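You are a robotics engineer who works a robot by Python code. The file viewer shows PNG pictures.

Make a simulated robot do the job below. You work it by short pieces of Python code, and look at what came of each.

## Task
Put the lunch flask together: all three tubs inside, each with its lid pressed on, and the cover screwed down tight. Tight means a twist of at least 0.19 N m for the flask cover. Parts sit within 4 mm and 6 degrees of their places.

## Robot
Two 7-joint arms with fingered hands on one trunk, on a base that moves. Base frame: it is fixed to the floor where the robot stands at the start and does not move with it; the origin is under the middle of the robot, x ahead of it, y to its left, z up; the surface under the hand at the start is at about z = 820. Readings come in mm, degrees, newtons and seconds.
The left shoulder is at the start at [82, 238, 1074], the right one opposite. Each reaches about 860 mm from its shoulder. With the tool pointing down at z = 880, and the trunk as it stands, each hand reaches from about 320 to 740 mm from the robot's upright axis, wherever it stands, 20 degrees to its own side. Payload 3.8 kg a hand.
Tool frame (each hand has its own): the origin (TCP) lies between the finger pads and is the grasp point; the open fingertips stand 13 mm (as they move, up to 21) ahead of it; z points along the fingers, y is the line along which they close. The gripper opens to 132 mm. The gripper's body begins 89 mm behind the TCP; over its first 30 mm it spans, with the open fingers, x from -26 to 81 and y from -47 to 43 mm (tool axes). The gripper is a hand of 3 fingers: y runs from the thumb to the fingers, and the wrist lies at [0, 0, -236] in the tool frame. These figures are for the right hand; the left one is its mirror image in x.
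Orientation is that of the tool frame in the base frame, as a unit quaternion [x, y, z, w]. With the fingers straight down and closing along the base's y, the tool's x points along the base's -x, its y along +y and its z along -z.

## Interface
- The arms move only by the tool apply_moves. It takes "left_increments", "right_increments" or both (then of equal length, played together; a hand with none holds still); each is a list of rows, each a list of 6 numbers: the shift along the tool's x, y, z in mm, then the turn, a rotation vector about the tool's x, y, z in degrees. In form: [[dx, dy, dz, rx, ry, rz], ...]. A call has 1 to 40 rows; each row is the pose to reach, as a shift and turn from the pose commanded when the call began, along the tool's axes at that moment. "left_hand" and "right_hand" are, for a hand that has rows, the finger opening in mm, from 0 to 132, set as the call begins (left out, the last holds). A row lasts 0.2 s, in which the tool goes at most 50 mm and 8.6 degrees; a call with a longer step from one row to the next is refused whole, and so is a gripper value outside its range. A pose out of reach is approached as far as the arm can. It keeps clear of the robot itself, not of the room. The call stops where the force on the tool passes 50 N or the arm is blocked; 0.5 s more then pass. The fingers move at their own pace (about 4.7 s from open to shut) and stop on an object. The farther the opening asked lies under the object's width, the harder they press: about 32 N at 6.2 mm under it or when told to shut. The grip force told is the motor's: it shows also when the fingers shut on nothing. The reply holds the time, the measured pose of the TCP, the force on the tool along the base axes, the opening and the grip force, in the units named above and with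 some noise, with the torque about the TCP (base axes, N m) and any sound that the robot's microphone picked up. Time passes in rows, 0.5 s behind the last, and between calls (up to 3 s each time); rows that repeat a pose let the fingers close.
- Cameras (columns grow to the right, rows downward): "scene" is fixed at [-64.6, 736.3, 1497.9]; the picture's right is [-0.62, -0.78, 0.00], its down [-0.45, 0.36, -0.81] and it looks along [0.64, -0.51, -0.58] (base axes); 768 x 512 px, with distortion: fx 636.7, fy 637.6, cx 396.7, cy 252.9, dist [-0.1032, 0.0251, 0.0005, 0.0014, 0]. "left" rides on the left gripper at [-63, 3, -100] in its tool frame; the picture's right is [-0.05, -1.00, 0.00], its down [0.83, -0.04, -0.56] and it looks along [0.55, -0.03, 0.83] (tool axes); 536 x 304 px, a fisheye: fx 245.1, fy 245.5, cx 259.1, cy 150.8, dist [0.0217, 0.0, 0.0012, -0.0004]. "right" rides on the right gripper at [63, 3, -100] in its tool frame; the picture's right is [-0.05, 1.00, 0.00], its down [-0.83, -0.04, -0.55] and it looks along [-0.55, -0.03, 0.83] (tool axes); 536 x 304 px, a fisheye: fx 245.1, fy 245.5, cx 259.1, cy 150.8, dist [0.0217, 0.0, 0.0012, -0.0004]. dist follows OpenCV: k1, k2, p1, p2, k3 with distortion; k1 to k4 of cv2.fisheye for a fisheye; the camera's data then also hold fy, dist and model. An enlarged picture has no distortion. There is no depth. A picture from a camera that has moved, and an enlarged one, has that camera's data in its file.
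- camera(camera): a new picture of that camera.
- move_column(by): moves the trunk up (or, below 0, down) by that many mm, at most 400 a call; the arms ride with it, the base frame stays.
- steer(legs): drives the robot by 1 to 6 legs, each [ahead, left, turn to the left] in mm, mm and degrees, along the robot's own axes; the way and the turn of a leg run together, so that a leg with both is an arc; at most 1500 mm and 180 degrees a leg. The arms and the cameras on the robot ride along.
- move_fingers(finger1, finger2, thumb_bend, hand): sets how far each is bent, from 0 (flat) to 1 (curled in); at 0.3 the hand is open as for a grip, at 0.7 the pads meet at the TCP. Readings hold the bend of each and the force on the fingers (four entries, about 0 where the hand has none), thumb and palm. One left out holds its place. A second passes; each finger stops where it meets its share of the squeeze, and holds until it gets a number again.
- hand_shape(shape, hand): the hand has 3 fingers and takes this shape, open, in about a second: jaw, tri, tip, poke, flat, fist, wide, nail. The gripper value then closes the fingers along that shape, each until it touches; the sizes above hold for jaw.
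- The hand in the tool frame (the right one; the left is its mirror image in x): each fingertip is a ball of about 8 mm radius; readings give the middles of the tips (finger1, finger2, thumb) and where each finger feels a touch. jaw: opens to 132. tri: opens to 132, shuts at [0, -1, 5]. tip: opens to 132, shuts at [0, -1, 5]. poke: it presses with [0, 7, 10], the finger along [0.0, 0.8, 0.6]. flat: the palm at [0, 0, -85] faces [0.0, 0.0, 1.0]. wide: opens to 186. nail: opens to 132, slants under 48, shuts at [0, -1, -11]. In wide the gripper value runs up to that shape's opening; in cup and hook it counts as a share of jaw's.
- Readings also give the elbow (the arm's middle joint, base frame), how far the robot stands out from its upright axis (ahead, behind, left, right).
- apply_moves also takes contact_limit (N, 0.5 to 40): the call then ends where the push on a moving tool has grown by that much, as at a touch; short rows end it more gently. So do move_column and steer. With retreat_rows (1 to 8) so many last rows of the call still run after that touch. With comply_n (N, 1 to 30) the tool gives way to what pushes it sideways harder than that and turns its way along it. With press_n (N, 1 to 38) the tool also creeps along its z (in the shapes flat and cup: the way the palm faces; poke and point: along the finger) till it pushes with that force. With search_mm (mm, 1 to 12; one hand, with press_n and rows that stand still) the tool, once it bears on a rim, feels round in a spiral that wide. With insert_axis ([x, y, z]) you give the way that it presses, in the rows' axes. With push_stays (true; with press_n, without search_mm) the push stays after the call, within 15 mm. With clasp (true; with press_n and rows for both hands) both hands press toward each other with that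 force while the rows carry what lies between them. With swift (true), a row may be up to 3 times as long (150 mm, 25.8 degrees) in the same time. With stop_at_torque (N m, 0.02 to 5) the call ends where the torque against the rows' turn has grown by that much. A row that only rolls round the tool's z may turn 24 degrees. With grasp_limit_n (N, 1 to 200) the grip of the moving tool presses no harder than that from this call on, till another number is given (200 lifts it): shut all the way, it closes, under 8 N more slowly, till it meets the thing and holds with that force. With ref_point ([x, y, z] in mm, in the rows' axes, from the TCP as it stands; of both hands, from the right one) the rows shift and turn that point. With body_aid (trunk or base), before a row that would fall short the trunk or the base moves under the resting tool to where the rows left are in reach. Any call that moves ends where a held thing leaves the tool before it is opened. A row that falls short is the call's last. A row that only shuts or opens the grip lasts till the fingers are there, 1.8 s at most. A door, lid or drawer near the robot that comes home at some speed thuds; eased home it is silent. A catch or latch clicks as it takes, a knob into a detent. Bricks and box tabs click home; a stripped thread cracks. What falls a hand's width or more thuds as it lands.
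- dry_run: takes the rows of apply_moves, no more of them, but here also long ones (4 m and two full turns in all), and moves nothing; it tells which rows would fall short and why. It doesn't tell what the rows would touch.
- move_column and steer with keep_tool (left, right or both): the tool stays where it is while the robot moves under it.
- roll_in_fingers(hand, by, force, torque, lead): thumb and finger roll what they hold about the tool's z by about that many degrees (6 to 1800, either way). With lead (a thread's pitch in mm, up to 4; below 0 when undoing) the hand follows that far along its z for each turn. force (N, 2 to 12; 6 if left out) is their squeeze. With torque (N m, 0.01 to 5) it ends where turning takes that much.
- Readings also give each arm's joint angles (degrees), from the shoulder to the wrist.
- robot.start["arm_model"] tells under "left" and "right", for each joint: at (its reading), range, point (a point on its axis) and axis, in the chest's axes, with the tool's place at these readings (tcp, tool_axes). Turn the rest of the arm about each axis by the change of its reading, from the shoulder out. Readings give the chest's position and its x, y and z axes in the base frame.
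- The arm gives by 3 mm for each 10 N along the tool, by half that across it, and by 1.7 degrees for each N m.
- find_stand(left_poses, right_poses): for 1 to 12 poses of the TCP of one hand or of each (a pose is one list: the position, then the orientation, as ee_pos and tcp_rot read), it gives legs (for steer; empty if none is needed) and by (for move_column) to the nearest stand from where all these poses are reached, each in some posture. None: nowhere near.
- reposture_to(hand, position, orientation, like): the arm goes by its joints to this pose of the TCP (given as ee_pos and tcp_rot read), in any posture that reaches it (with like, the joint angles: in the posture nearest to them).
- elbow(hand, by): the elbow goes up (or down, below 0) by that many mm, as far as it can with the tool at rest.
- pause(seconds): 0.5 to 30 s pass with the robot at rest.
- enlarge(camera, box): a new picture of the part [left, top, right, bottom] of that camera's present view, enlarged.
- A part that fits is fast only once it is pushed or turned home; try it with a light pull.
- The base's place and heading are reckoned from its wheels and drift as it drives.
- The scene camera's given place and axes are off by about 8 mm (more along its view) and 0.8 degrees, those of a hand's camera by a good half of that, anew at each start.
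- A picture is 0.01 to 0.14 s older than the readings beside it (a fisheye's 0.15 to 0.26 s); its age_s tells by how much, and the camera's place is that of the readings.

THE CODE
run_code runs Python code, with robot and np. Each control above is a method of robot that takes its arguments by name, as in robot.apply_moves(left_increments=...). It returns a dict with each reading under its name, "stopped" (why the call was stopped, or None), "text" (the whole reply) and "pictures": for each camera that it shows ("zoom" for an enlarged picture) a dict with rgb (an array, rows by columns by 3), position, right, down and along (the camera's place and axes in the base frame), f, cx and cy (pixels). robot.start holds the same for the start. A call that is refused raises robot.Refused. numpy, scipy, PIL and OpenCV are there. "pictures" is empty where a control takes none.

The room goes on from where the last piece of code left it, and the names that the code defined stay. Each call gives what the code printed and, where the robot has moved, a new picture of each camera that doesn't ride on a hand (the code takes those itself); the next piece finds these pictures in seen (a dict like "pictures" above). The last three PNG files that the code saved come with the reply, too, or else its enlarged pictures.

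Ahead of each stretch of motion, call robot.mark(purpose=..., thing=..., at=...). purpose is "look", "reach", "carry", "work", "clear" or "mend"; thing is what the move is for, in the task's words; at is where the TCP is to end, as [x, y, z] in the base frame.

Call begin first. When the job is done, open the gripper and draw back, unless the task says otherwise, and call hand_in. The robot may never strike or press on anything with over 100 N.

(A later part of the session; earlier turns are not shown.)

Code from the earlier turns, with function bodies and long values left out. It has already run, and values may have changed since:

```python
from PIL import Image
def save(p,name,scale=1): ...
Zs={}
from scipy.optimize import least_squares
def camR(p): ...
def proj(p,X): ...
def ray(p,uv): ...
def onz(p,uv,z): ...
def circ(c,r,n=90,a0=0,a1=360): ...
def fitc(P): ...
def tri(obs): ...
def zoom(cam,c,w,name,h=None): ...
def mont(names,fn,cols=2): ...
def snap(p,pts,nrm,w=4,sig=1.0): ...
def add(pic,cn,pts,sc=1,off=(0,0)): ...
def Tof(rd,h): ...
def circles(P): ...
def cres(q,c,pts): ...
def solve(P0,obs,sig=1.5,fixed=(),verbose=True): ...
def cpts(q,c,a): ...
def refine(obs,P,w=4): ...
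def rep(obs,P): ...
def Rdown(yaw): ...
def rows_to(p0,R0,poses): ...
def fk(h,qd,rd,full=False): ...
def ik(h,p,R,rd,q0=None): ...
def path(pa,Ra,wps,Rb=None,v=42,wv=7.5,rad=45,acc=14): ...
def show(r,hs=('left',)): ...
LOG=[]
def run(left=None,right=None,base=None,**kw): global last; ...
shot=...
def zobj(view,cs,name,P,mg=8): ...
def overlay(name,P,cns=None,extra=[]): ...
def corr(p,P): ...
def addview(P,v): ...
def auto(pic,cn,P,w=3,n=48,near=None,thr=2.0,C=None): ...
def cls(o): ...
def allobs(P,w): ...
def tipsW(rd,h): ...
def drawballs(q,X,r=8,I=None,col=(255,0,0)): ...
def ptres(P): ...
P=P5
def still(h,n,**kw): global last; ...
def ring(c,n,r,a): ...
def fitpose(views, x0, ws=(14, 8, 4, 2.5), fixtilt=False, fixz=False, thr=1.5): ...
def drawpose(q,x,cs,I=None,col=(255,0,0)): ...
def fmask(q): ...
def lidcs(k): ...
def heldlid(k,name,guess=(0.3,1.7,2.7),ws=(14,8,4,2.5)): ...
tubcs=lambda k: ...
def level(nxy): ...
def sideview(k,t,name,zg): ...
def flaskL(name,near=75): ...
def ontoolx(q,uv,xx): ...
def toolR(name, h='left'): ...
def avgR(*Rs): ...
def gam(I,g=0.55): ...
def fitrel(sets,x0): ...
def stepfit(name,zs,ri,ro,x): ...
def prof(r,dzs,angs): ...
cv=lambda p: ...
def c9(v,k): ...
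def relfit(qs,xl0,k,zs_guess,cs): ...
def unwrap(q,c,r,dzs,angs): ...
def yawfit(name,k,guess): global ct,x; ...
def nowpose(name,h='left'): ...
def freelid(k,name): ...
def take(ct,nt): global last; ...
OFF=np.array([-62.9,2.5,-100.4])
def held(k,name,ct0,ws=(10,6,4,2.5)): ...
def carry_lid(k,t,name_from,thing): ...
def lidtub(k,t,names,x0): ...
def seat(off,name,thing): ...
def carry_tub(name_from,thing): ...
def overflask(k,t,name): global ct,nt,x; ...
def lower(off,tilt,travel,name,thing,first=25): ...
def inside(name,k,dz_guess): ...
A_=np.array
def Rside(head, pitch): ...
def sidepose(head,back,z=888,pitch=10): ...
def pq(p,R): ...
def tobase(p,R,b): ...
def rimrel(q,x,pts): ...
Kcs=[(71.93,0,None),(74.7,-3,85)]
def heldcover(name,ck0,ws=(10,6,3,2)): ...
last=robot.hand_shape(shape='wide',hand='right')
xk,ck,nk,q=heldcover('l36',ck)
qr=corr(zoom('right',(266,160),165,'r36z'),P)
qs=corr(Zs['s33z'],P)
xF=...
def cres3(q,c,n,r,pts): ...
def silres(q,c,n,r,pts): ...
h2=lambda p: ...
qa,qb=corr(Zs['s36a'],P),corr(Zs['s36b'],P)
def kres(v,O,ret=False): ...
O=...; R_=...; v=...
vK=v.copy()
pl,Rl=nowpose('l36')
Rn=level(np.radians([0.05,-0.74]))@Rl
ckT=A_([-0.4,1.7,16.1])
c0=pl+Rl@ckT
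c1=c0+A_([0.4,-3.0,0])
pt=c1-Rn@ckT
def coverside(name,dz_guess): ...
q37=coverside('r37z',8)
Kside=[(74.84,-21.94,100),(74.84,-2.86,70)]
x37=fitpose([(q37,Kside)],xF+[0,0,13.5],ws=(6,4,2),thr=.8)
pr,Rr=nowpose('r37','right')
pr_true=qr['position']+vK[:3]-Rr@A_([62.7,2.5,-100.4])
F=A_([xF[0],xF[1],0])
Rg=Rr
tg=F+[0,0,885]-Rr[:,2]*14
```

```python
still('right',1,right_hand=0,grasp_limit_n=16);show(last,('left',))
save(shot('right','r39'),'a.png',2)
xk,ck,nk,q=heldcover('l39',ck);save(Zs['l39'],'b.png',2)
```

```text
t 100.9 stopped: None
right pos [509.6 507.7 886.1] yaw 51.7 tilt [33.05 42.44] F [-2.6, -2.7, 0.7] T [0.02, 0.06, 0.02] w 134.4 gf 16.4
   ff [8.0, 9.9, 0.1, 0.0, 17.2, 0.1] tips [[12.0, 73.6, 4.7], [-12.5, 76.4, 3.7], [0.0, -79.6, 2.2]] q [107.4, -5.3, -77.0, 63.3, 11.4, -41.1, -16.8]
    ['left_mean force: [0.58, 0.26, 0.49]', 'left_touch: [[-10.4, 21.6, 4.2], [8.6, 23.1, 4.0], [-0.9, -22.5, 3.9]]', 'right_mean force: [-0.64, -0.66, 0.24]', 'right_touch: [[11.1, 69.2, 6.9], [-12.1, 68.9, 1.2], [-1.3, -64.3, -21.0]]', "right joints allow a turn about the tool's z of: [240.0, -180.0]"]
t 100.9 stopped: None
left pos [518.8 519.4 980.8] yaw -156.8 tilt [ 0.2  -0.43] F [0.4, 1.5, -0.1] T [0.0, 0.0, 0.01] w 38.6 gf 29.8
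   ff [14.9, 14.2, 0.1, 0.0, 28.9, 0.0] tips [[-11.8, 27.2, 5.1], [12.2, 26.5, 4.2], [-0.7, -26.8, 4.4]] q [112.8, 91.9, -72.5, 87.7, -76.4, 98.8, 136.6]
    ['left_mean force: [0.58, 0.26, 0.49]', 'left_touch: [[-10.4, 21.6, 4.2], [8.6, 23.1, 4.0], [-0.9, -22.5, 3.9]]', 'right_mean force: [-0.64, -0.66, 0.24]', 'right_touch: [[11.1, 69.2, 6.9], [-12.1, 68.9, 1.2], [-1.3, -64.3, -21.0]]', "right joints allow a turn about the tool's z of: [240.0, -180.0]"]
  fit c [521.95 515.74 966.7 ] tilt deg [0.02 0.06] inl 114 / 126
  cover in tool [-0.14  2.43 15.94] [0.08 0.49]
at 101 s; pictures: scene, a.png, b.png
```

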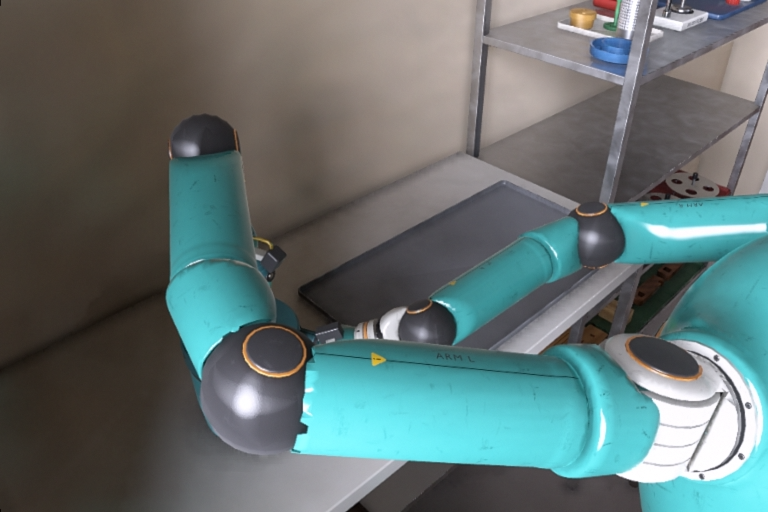

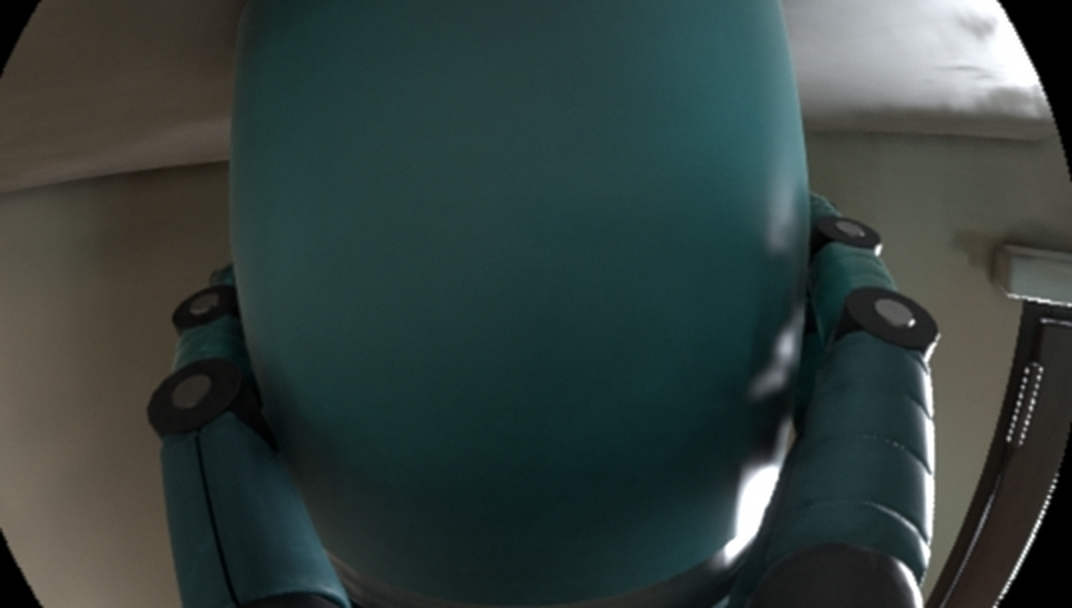

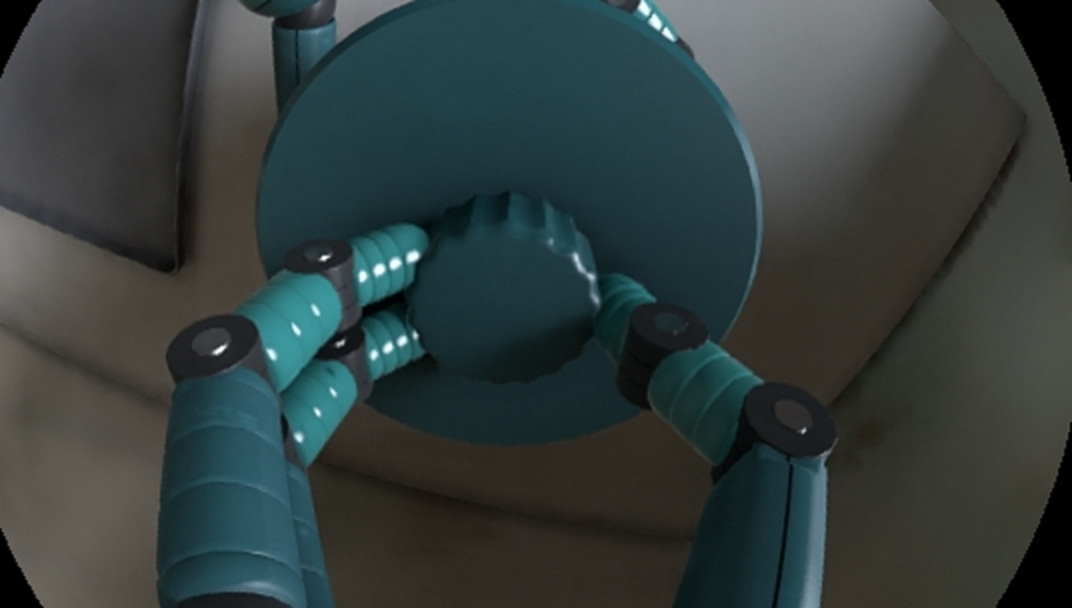

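```python
UAX=A_([0,-0.0083,1.]);UAX/=np.linalg.norm(UAX);REF=[-0.2,1.9,16]
def screw(angs,tq=0.22,press=5):
    global last
    last=robot.apply_moves(left_increments=[[0,0,0]+[float(x_) for x_ in UAX*a] for a in angs],ref_point=REF,press_n=press,stop_at_torque=tq);LOG.append(last);show(last,('left','right'))
pl,Rl=Tof(last,'left')
robot.mark(purpose='work',thing='flask cover',at=[float(x_) for x_ in pl-[0,0,9]])
screw(np.cumsum([4]+[8.4]*17))
xk,ck,nk,q=heldcover('l40',ck);save(Zs['l40'],'b.png',2)
zoom('right',(375,265),70,'r40');Image.fromarray(gam(Zs['r40']['rgb'],.6)).save('a.png')
```

```text
t 104.9 stopped: None
left pos [522.5 517.2 977.5] yaw 56.3 tilt [-0.22  0.4 ] F [-1.8, 2.0, 2.0] T [-0.01, 0.0, 0.05] w 38.7 gf 29.8
   ff [16.3, 15.1, 0.0, 0.1, 28.2, 0.0] tips [[-11.8, 27.2, 5.1], [12.2, 26.5, 4.2], [-0.7, -26.8, 4.4]] q [105.0, 89.7, -61.8, 87.2, -79.7, 102.4, -9.0]
right pos [510.4 508.5 886.5] yaw 51.3 tilt [33.11 42.38] F [-2.1, 0.7, 0.1] T [0.07, 0.09, 0.09] w 131.2 gf 15.9
   ff [7.4, 10.2, 0.0, 0.0, 16.5, 0.0] tips [[12.1, 72.7, 5.0], [-12.0, 75.8, 5.4], [0.1, -79.8, 0.3]] q [107.4, -5.3, -76.9, 63.1, 11.3, -40.9, -16.8]
    ['left_touch: [[-10.1, 23.1, 5.1], [8.7, 23.8, 4.2], [0.5, -21.4, 4.2]]', 'right_touch: [[10.7, 68.0, 6.7], [-12.3, 67.9, 1.3], [0.3, -74.4, 0.6]]', "left joints allow a turn about the tool's z of: [160.0, -180.0]"]
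  fit c [520.03 516.34 963.22] tilt deg [ 0.13 -0.22] inl 107 / 128
  cover in tool [-0.21  2.4  15.79] [-0.07  0.36]
at 105 s; pictures: scene, b.png, a.png
```

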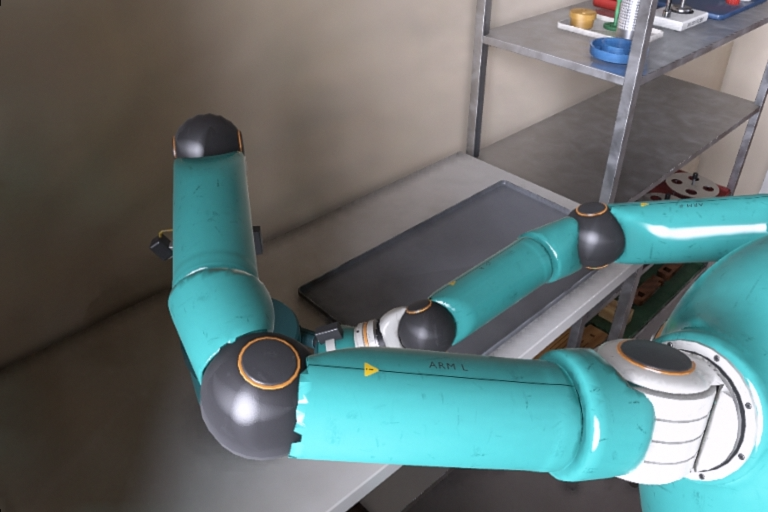

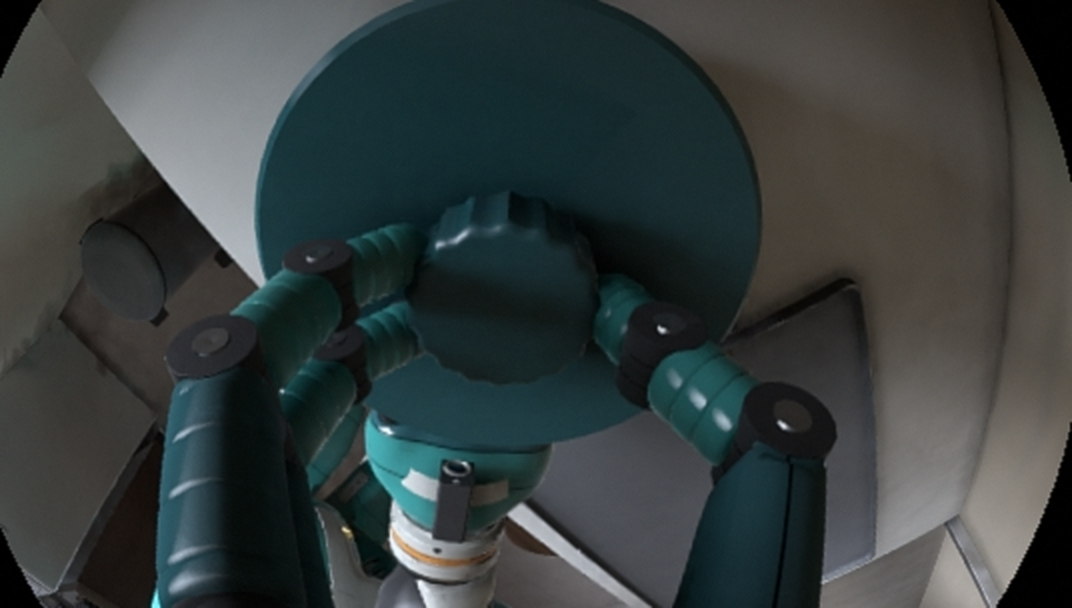

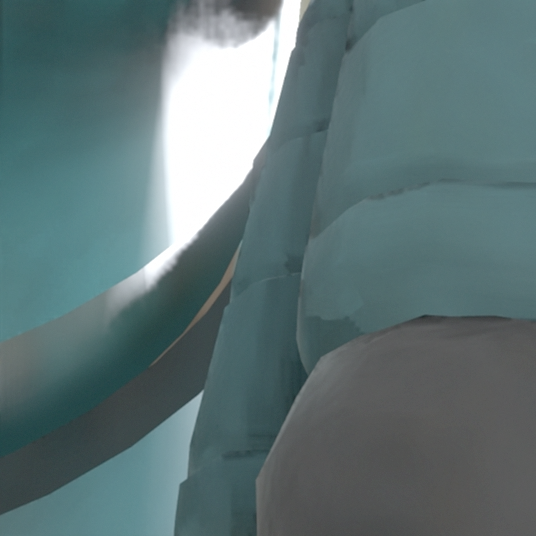

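```python
screw(np.cumsum([5]+[8.4]*18))
xk,ck,nk,q=heldcover('l41',ck);save(Zs['l41'],'b.png',2)
zoom('right',(375,265),70,'r41');Image.fromarray(gam(Zs['r41']['rgb'],.6)).save('a.png')
```

```text
t 109.1 stopped: None
left pos [519.4 518.8 975.1] yaw -100.0 tilt [0.5  0.12] F [2.7, 2.1, 3.5] T [0.02, -0.04, 0.05] w 38.8 gf 29.6
   ff [15.8, 16.4, 0.0, 0.0, 28.6, 0.0] tips [[-11.8, 27.2, 5.1], [12.2, 26.5, 4.2], [-0.6, -27.1, 2.9]] q [97.1, 89.4, -51.6, 88.5, -81.9, 104.0, -164.6]
right pos [510.3 508.3 886.5] yaw 51.2 tilt [33.22 42.28] F [-3.6, -0.9, 0.4] T [0.03, 0.06, -0.01] w 130.1 gf 16.2
   ff [7.3, 10.0, 0.0, 0.0, 15.8, 0.0] tips [[11.9, 73.8, 6.0], [-11.6, 74.1, 5.4], [0.0, -80.3, 0.7]] q [107.4, -5.3, -76.9, 63.2, 11.3, -41.1, -16.7]
    ['left_touch: [[-10.2, 22.4, 5.4], [9.0, 22.1, 5.3], [-0.3, -21.4, 4.1]]', 'right_touch: [[10.8, 66.4, 6.9], [-11.5, 67.8, 2.1], [-0.1, -74.8, 1.5]]', "left joints allow a turn about the tool's z of: [0.0, -330.0]"]
  fit c [523.75 516.22 961.59] tilt deg [ 0.41 -0.13] inl 101 / 126
  cover in tool [-0.13  2.71 15.64] [0.05 0.97]
at 109 s; pictures: scene, b.png, a.png
```

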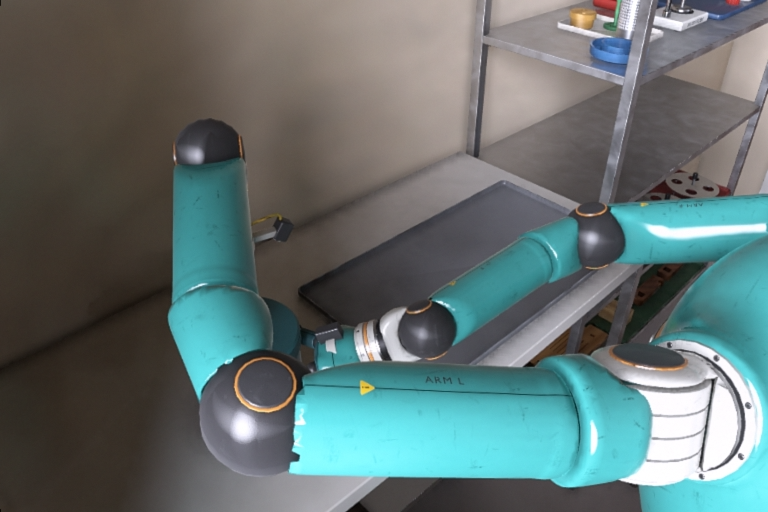

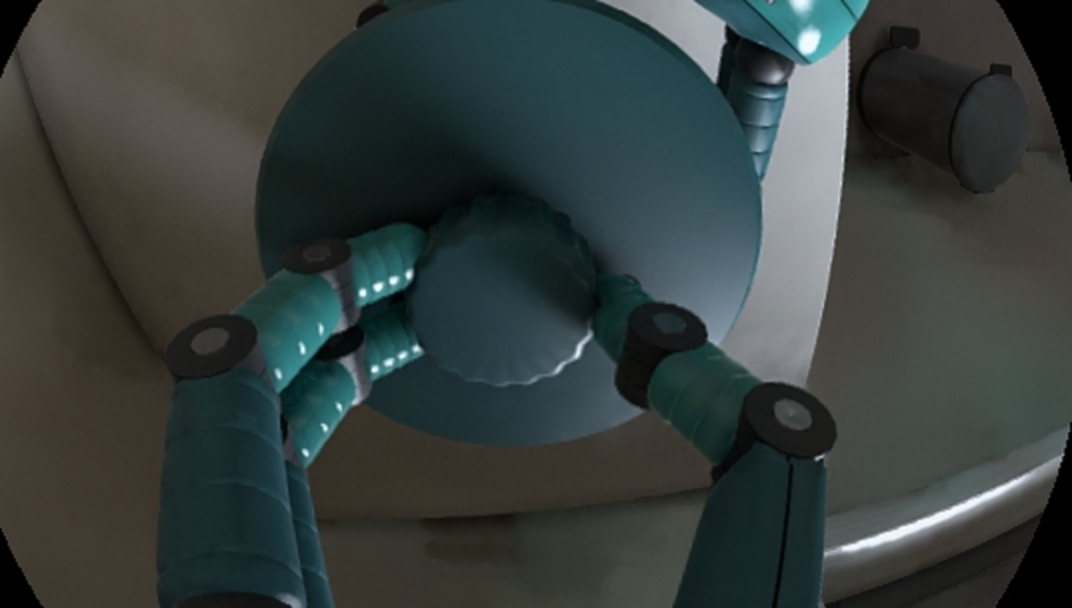

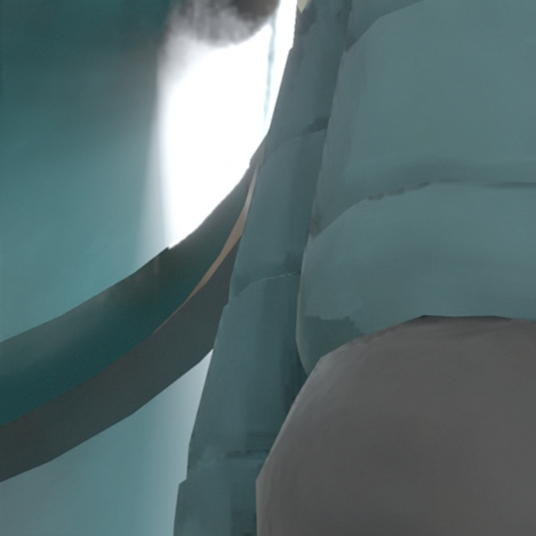

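```python
angs=np.cumsum([0,0,0,10]+[23.5]*13+[8]);print(angs[-1])
last=robot.apply_moves(left_increments=[[0,0,-1.3 if i<2 else -2.8,0,0,-float(a)] for i,a in enumerate(angs)],left_hand=58);show(last,('left','right'))
xk,ck,nk,q=heldcover('l42',A_([0.8,2.2,17]));save(Zs['l42'],'b.png',2)
print(np.degrees(toolR('l42')[:2,2]))
```

```text
323.5
t 113.3 stopped: None
left pos [518.8 519.3 978.5] yaw -135.9 tilt [ 0.55 -0.15] F [-0.2, -0.7, -0.4] T [0.03, 0.01, -0.02] w 58.4 gf 0.2
   ff [0.1, 0.0, 0.0, 0.0, 0.1, 0.0] tips [[-11.9, 37.0, 4.8], [12.1, 37.3, 5.0], [-0.7, -38.3, 3.4]] q [103.5, 91.0, -60.4, 88.6, -79.3, 101.4, 158.7]
right pos [510.4 508.4 886.6] yaw 51.2 tilt [33.22 42.28] F [-2.9, 0.0, -0.5] T [0.07, 0.04, -0.01] w 130.1 gf 15.9
   ff [7.3, 10.1, 0.1, 0.0, 15.8, 0.0] tips [[11.9, 73.8, 6.0], [-11.6, 74.1, 5.4], [0.0, -80.3, 0.7]] q [107.4, -5.3, -76.9, 63.2, 11.3, -41.0, -16.7]
    ['right_touch: [[11.0, 67.3, 6.6], [-11.6, 68.4, 2.5], [0.5, -73.9, 1.0]]', "left joints allow a turn about the tool's z of: [330.0, -10.0]"]
  fit c [522.68 513.74 962.18] tilt deg [-0.94 -0.84] inl 77 / 106
  cover in tool [-0.65  3.91 16.55] [-1.06  0.37]
[ 0.43 -0.16]
at 113 s; pictures: scene, b.png
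```

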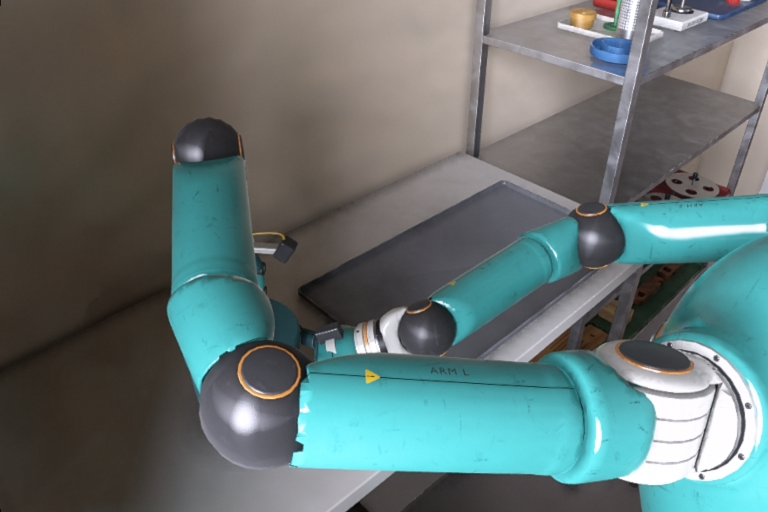

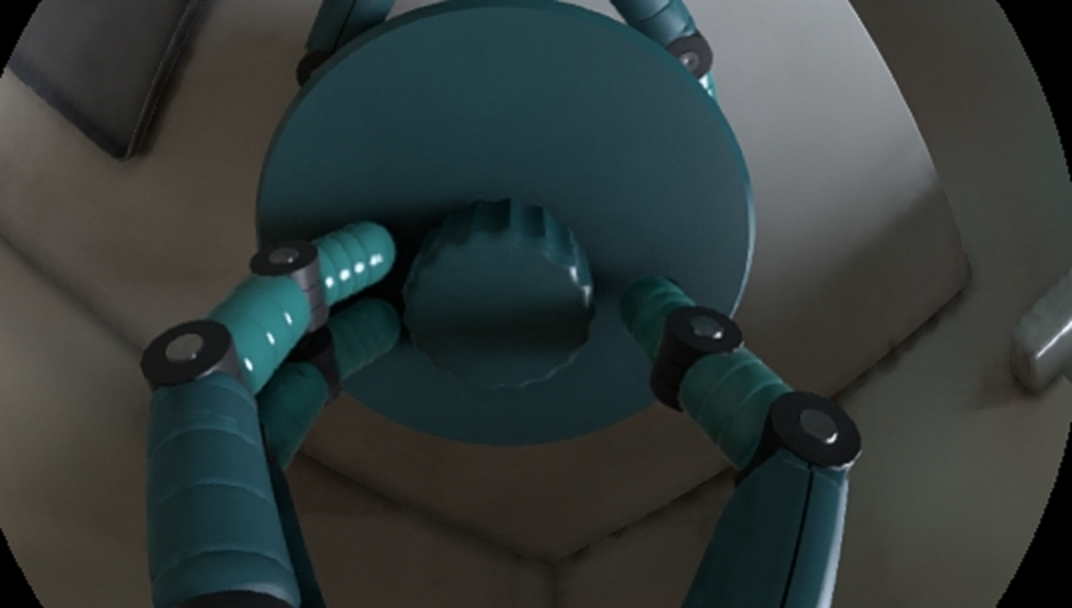

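```python
R=toolR('l42');p2=np.asarray(Zs['l42']['position'])-R@OFF
xk=fitpose([(q,Kcs)],p2+R@A_([1.2,4,17.3]),ws=(5,3,2),thr=1,fixtilt=True);ck=R.T@(xk[:3]-p2);print(ck)
Image.fromarray(drawpose(q,xk,Kcs,I=gam(q['rgb'],.7))).resize((900,900),Image.LANCZOS).save('a.png')
```

```text
fit c [524.46 516.05 961.27] tilt deg [0. 0.] inl 114 / 126
[ 2.23  3.47 17.46]
at 113 s; pictures: a.png
```

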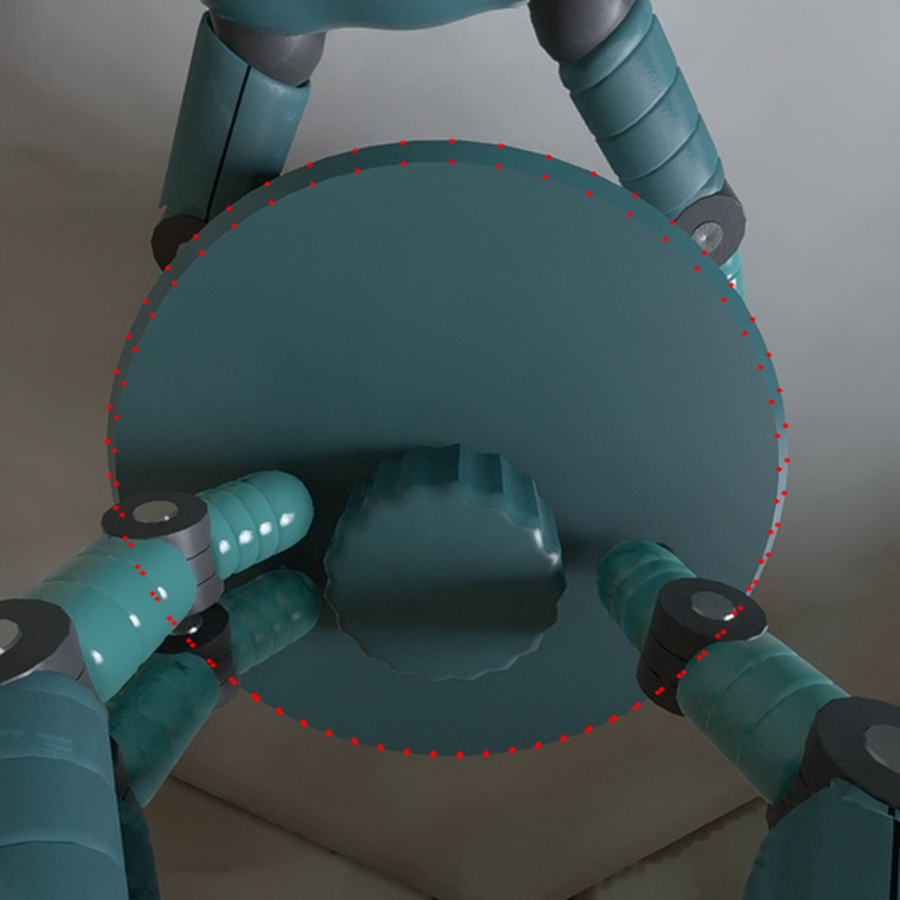

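```python
pl,Rl=Tof(last,'left');Rl=avgR(Rl,R);yaw=np.degrees(np.arctan2(-Rl[1,0],-Rl[0,0]));Rg=Rdown(yaw)
tg=pl+Rl@ck-Rg@A_([-0.1,2.45,16.8])
run(left=[(tg,Rg)]*6,base={'left':(pl,Rl)},left_hand=0,grasp_limit_n=30)
if last['left_gripper_force']<25: still('left',1,left_hand=0)
UAX=A_([0,0,1.])
screw(np.cumsum([4]+[6.5]*39),tq=0.18)
xk,ck,nk,q=heldcover('l43',A_([-0.1,2.45,16.5]),ws=(5,3,2));save(Zs['l43'],'b.png',2)
zoom('right',(375,265),70,'r43');Image.fromarray(gam(Zs['r43']['rgb'],.6)).save('a.png')
```

```text
t 114.7 stopped: None
left pos [520.7 519.7 976.6] yaw -136.6 tilt [0.13 0.3 ] F [1.2, -0.3, 0.4] T [-0.01, -0.02, 0.0] w 39.5 gf 29.5
   ff [14.1, 13.1, 0.1, 0.0, 26.3, 0.0] tips [[-11.4, 27.3, 5.0], [11.5, 27.4, 4.9], [0.5, -26.8, 2.7]] q [103.7, 90.3, -60.6, 87.7, -79.8, 101.9, 158.0]
    ['left_mean force: [0.38, 0.15, -0.12]', 'left_touch: [[-10.3, 21.7, 4.9], [8.8, 22.1, 5.6], [0.4, -21.5, 3.7]]', 'right_mean force: [-2.68, -0.49, 0.29]', 'right_touch: [[10.7, 66.7, 6.7], [-11.7, 68.2, 2.3], [0.5, -74.4, 0.1]]', "left joints allow a turn about the tool's z of: [330.0, -10.0]"]
t 122.6 stopped: stopped in row 37 (left hand): the torque grew by the amount asked; the commanded pose is now the measured one
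left pos [521.2 516.7 971.6] yaw -3.8 tilt [-0.11  0.23] F [-0.5, 1.2, 1.2] T [0.04, 0.02, -0.27] w 38.6 gf 29.9
   ff [16.1, 13.0, 0.0, 0.1, 28.3, 0.0] tips [[-11.4, 27.3, 5.0], [11.5, 27.4, 4.9], [0.5, -26.8, 2.7]] q [94.6, 87.8, -48.0, 88.0, -83.5, 105.8, -68.1]
right pos [510.7 508.6 886.6] yaw 51.1 tilt [33.17 42.35] F [-0.6, -0.7, -0.4] T [0.01, 0.04, 0.04] w 130.1 gf 15.8
   ff [7.1, 9.8, 0.0, 0.0, 16.6, 0.0] tips [[12.0, 72.3, 6.8], [-11.6, 74.1, 5.4], [0.0, -80.3, 0.7]] q [107.4, -5.4, -76.9, 63.1, 11.3, -41.0, -16.7]
    ['left_touch: [[-9.7, 23.6, 4.8], [8.8, 22.3, 4.9], [-0.6, -22.2, 3.6]]', 'right_touch: [[10.7, 66.5, 6.8], [-11.7, 68.8, 1.8], [0.0, -66.4, -21.9]]', "left joints allow a turn about the tool's z of: [100.0, -240.0]", 'stopped in row 37 (left hand): the torque grew by the amount asked; the commanded pose is now the measured one']
  fit c [521.28 518.03 956.02] tilt deg [-0.2   0.24] inl 108 / 127
  cover in tool [-0.58  2.49 16.03] [0.17 0.66]
at 123 s; pictures: scene, b.png, a.png
```

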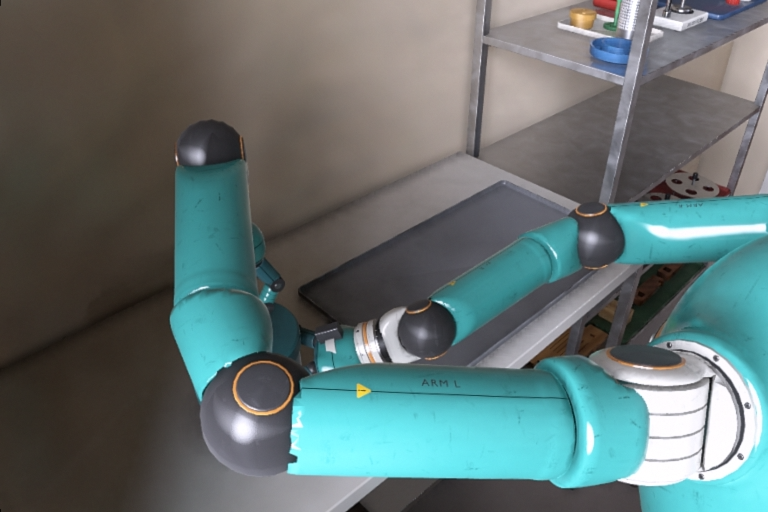

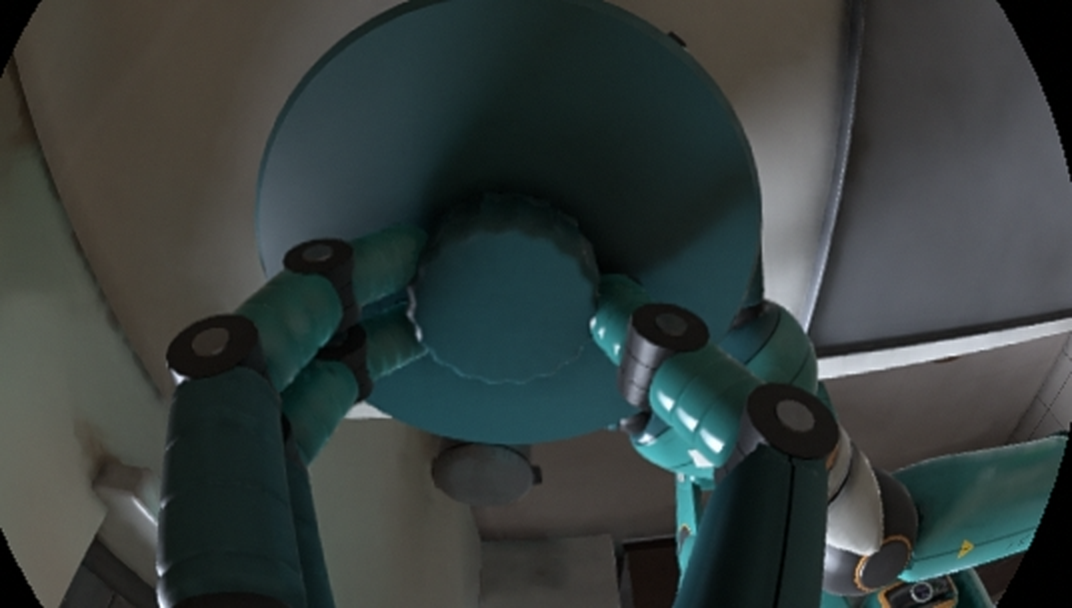

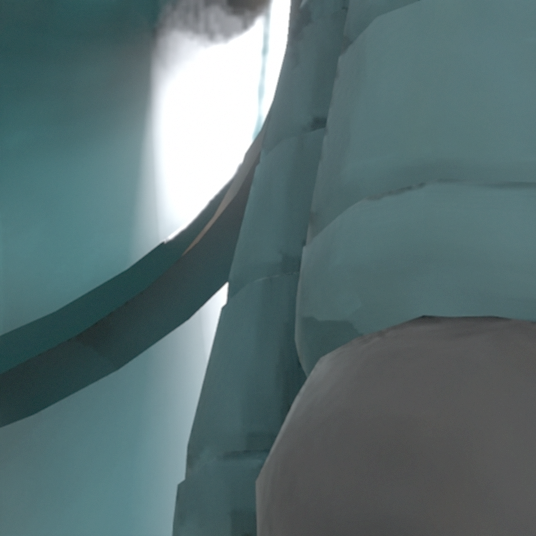

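```python
last=robot.apply_moves(left_increments=[[0,0,0,0,0,a] for a in (0.8,1.6,2.4,3.2,4.0)],ref_point=REF,stop_at_torque=0.8);show(last,('left','right'))
```

```text
t 123.8 stopped: None
left pos [521.2 516.9 971.6] yaw -6.9 tilt [-0.2   0.47] F [0.8, 0.4, -0.2] T [-0.01, 0.05, 0.33] w 38.6 gf 29.6
   ff [14.5, 15.3, 0.0, 0.1, 28.4, 0.0] tips [[-11.4, 27.3, 5.0], [12.3, 26.2, 4.8], [0.5, -26.8, 2.7]] q [94.5, 87.8, -47.9, 88.0, -83.6, 105.9, -71.1]
right pos [510.6 508.6 886.6] yaw 50.9 tilt [33.11 42.41] F [-0.6, 0.5, 1.0] T [0.03, 0.02, 0.04] w 130.1 gf 16.1
   ff [6.9, 9.7, 0.0, 0.1, 16.5, 0.1] tips [[12.0, 72.3, 6.8], [-11.6, 74.1, 5.4], [0.0, -80.3, 0.7]] q [107.4, -5.4, -76.9, 63.1, 11.3, -41.0, -16.7]
    ['left_touch: [[-10.1, 22.1, 4.3], [8.9, 21.5, 5.3], [0.3, -21.8, 4.0]]', 'right_touch: [[11.5, 67.4, 7.7], [-12.2, 67.7, 1.3], [-1.2, -66.3, -22.1]]', "left joints allow a turn about the tool's z of: [100.0, -240.0]"]
at 124 s; pictures: scene
```

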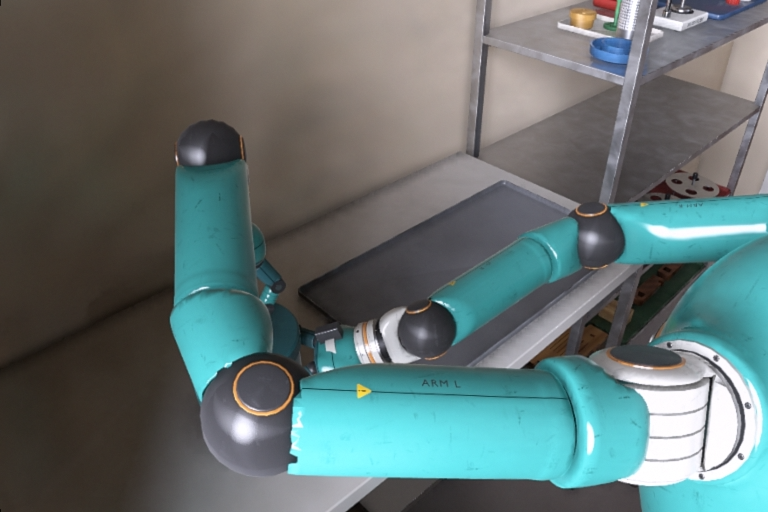

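```python
pl,Rl=Tof(last,'left');pr,Rr=Tof(last,'right')
PL=[(pl+[0,0,z],Rl) for z in (0,0,0.5)]+path(pl+[0,0,.5],Rl,[pl+[0,0,52],pl+[-40,-110,62]],Rl,v=36,acc=9,rad=22)
PR=[(pr,Rr)]*4+path(pr,Rr,[pr-Rr[:,2]*135],Rr,v=28,acc=7)
n=max(len(PL),len(PR));PL+=[PL[-1]]*(n-len(PL));PR+=[PR[-1]]*(n-len(PR))
print([round(float(np.linalg.norm(a[0]-(b[0]+Rr@A_([-50,0,-115]))))) for a,b in zip(PL,PR)])
PL=[(pl+[0,0,z],Rl) for z in (0,0,0.5)]+path(pl+[0,0,.5],Rl,[pl+[0,0,75]],Rl,v=20,acc=7)
n=max(len(PL),len(PR));PL+=[PL[-1]]*(n-len(PL))
t=robot.dry_run(left_increments=rows_to(pl,Rl,PL),right_increments=rows_to(pr,Rr,PR))['text'];print(t,n);assert t.startswith('every')
robot.mark(purpose='clear',thing='flask cover',at=[float(x_) for x_ in PL[-1][0]])
run(left=PL,right=PR,left_hand=90,right_hand=180)
qr2=corr(zoom('right',(266,130),165,'r44z'),P);Image.fromarray(gam(qr2['rgb'],.6)).resize((1072,1072),Image.LANCZOS).save('a.png')
zoom('scene',(245,370),220,'s44');save(Zs['s44'],'b.png',1.4)
save(shot('left','l44'),'c.png',2)
```

```text
[104, 104, 104, 104, 112, 124, 115, 110, 112, 116, 121, 126]
every row is in reach
left fingertips at the last pose, as now bent (base frame): [[537.0, 542.0, 1042.0], [513.0, 544.0, 1042.0], [518.0, 490.0, 1044.0]]
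right fingertips at the last pose, as now bent (base frame): [[377.0, 455.0, 920.0], [380.0, 462.0, 943.0], [497.0, 360.0, 932.0]] 12
t 127.8 stopped: None
left pos [ 520.9  517.7 1047.2] yaw -7.3 tilt [0.02 0.34] F [-0.4, 0.4, 0.1] T [0.0, 0.01, -0.02] w 88.6 gf 0.0
   ff [0.0, 0.0, 0.0, 0.0, 0.0, 0.0] tips [[-12.3, 53.3, 4.1], [11.2, 53.1, 5.2], [0.0, -53.9, 3.7]] q [112.9, 87.4, -59.5, 81.2, -80.0, 112.3, -73.8]
right pos [432.2 409.2 933.7] yaw 51.1 tilt [33.23 42.25] F [0.5, -0.5, 0.2] T [-0.01, 0.01, 0.0] w 181.3 gf 0.0
   ff [0.0, 0.1, 0.1, 0.0, 0.0, 0.1] tips [[12.0, 99.1, -10.5], [-12.5, 98.5, -10.2], [0.2, -99.0, -13.4]] q [104.3, 11.3, -75.2, 104.3, 10.5, -65.3, -14.1]
    ["left joints allow a turn about the tool's z of: [90.0, -240.0]", "right joints allow a turn about the tool's z of: [130.0, -250.0]"]
at 128 s; pictures: scene, a.png, b.png, c.png
```

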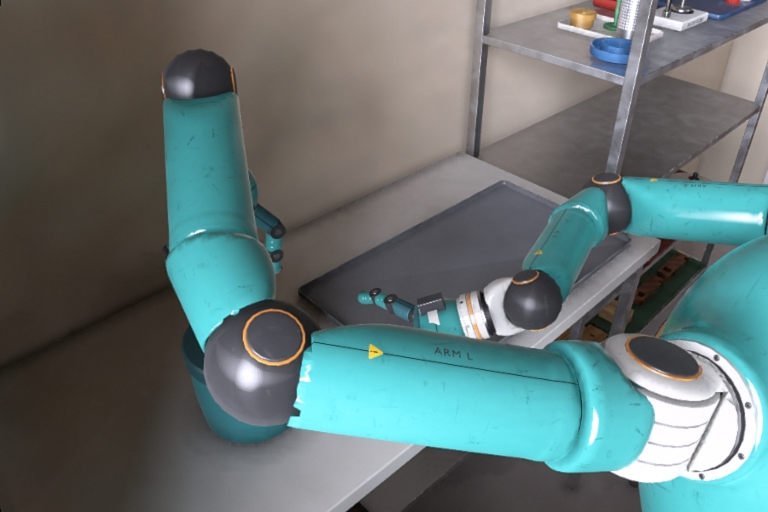

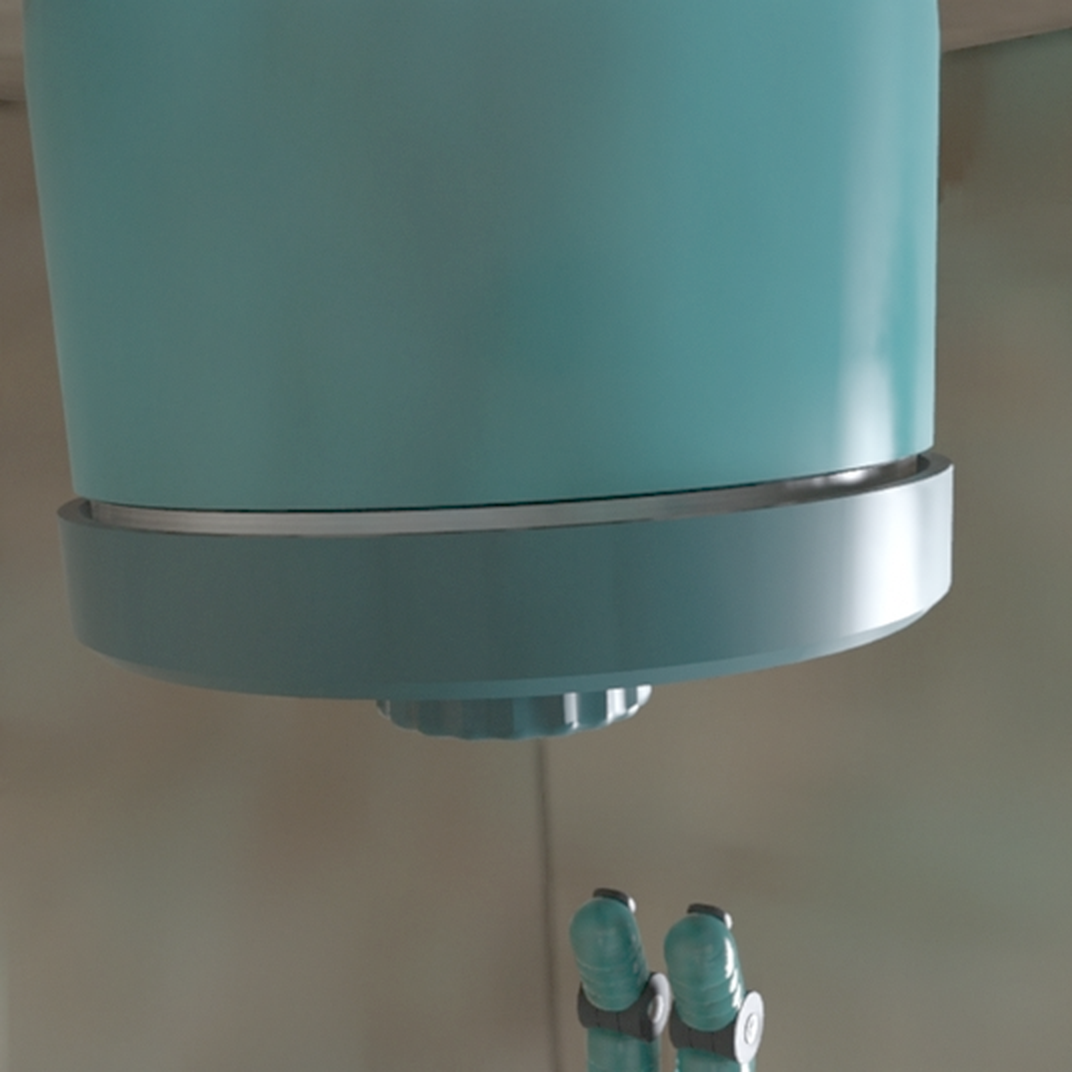

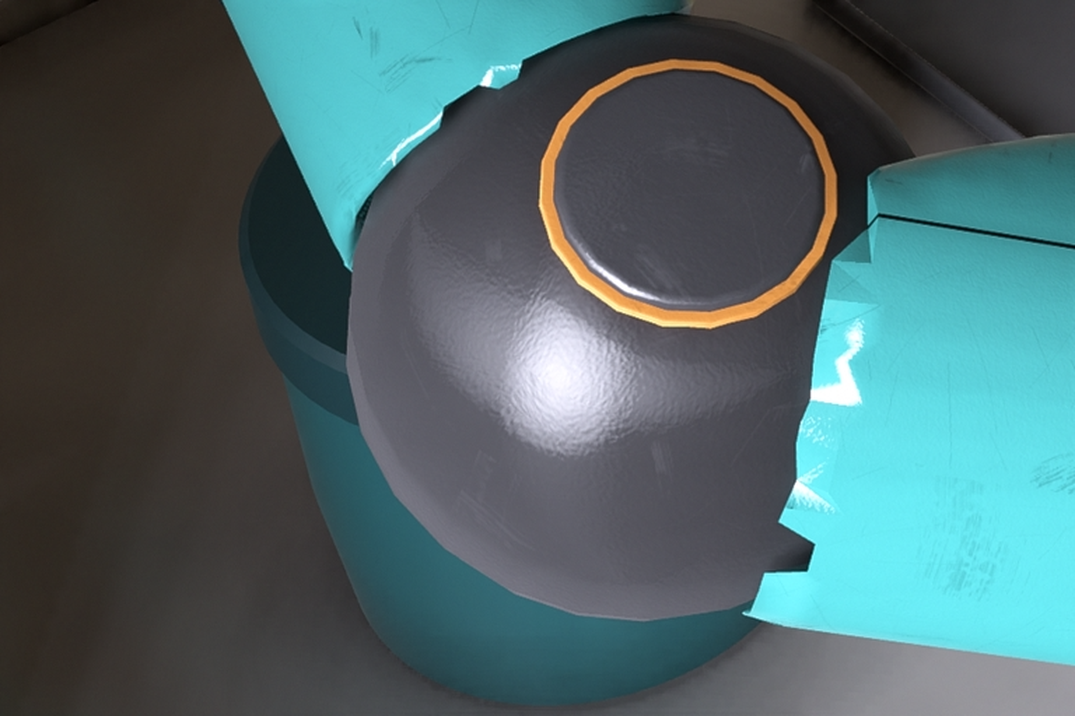

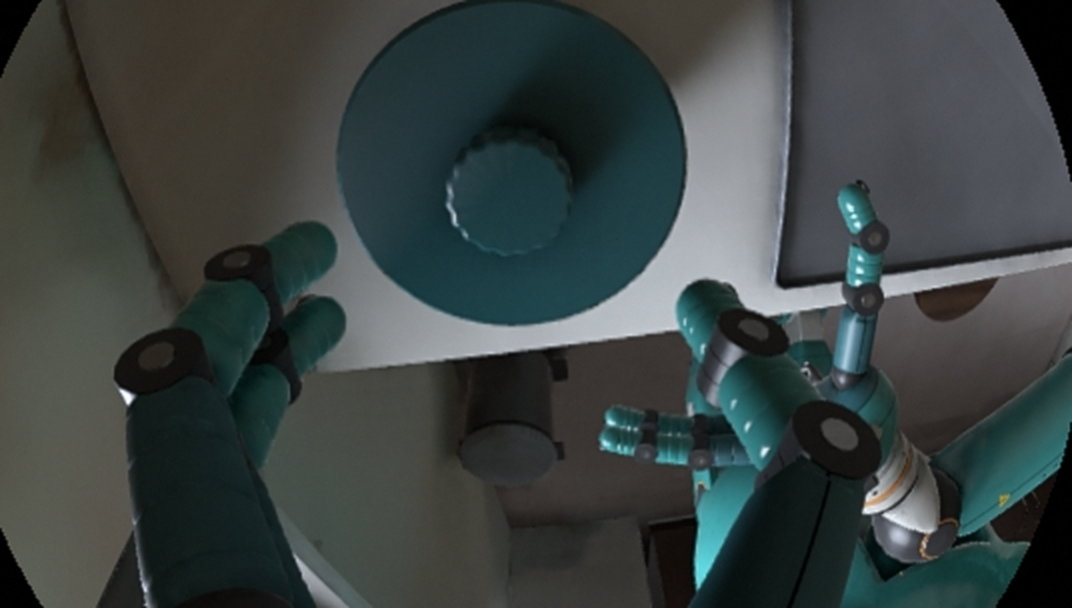

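```python
O2=[('Kb',h2([(100,527),(200,535),(350,538),(500,534),(700,519),(880,492)])),('Kc',h2([(110,657),(250,680),(500,686),(700,669),(900,623)])),('Ks',h2([(61,550),(70,620),(953,490),(951,570)])),
    ('Fs',h2([(120,503),(250,510),(400,510),(600,500),(800,477)])),('Fb',h2([(45,260),(58,370),(70,470),(938,250),(935,410)]))]
def f2(v):
    c=v[:3];n=A_([v[3],v[4],1.]);n/=np.linalg.norm(n);s=v[5:8];up=A_([0,0,1.])
    G={'Kb':(cres3,c-21.94*n,n,74.84),'Kc':(cres3,c-2.86*n,n,74.84),'Ks':(silres,c,n,74.84),'Fs':(cres3,s,up,72.1),'Fb':(silres,s,up,72.1)}
    return np.concatenate([G[k][0](qr2,*G[k][1:],p)[0] for k,p in O2])
s=least_squares(f2,np.r_[xF+[0,0,6],0,0,xF-[0,0,18.9]],x_scale=[1,1,1,.02,.02,1,1,1]);v=s.x
print('cover top - shoulder',v[:3]-v[5:8],'tilt',np.degrees(v[3:5]),'rms',np.std(s.fun),'flask at',v[5:7])
print('ceiling over rim',v[2]-v[7]-18.9-(21.94-16.8))
print([l for r in LOG for l in r['text'].split('\n') if l.startswith('heard')])
```

```text
cover top - shoulder [-0.32 -0.62 24.38] tilt [0.68 0.31] rms 0.591801848335737 flask at [519.63 516.92]
ceiling over rim 0.3390668618753452
['heard: snap', 'heard: snap', 'heard: snap']
at 128 s; pictures: none, as the robot has not moved
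```

Request:
hand_in()

```text
Handed in.
```

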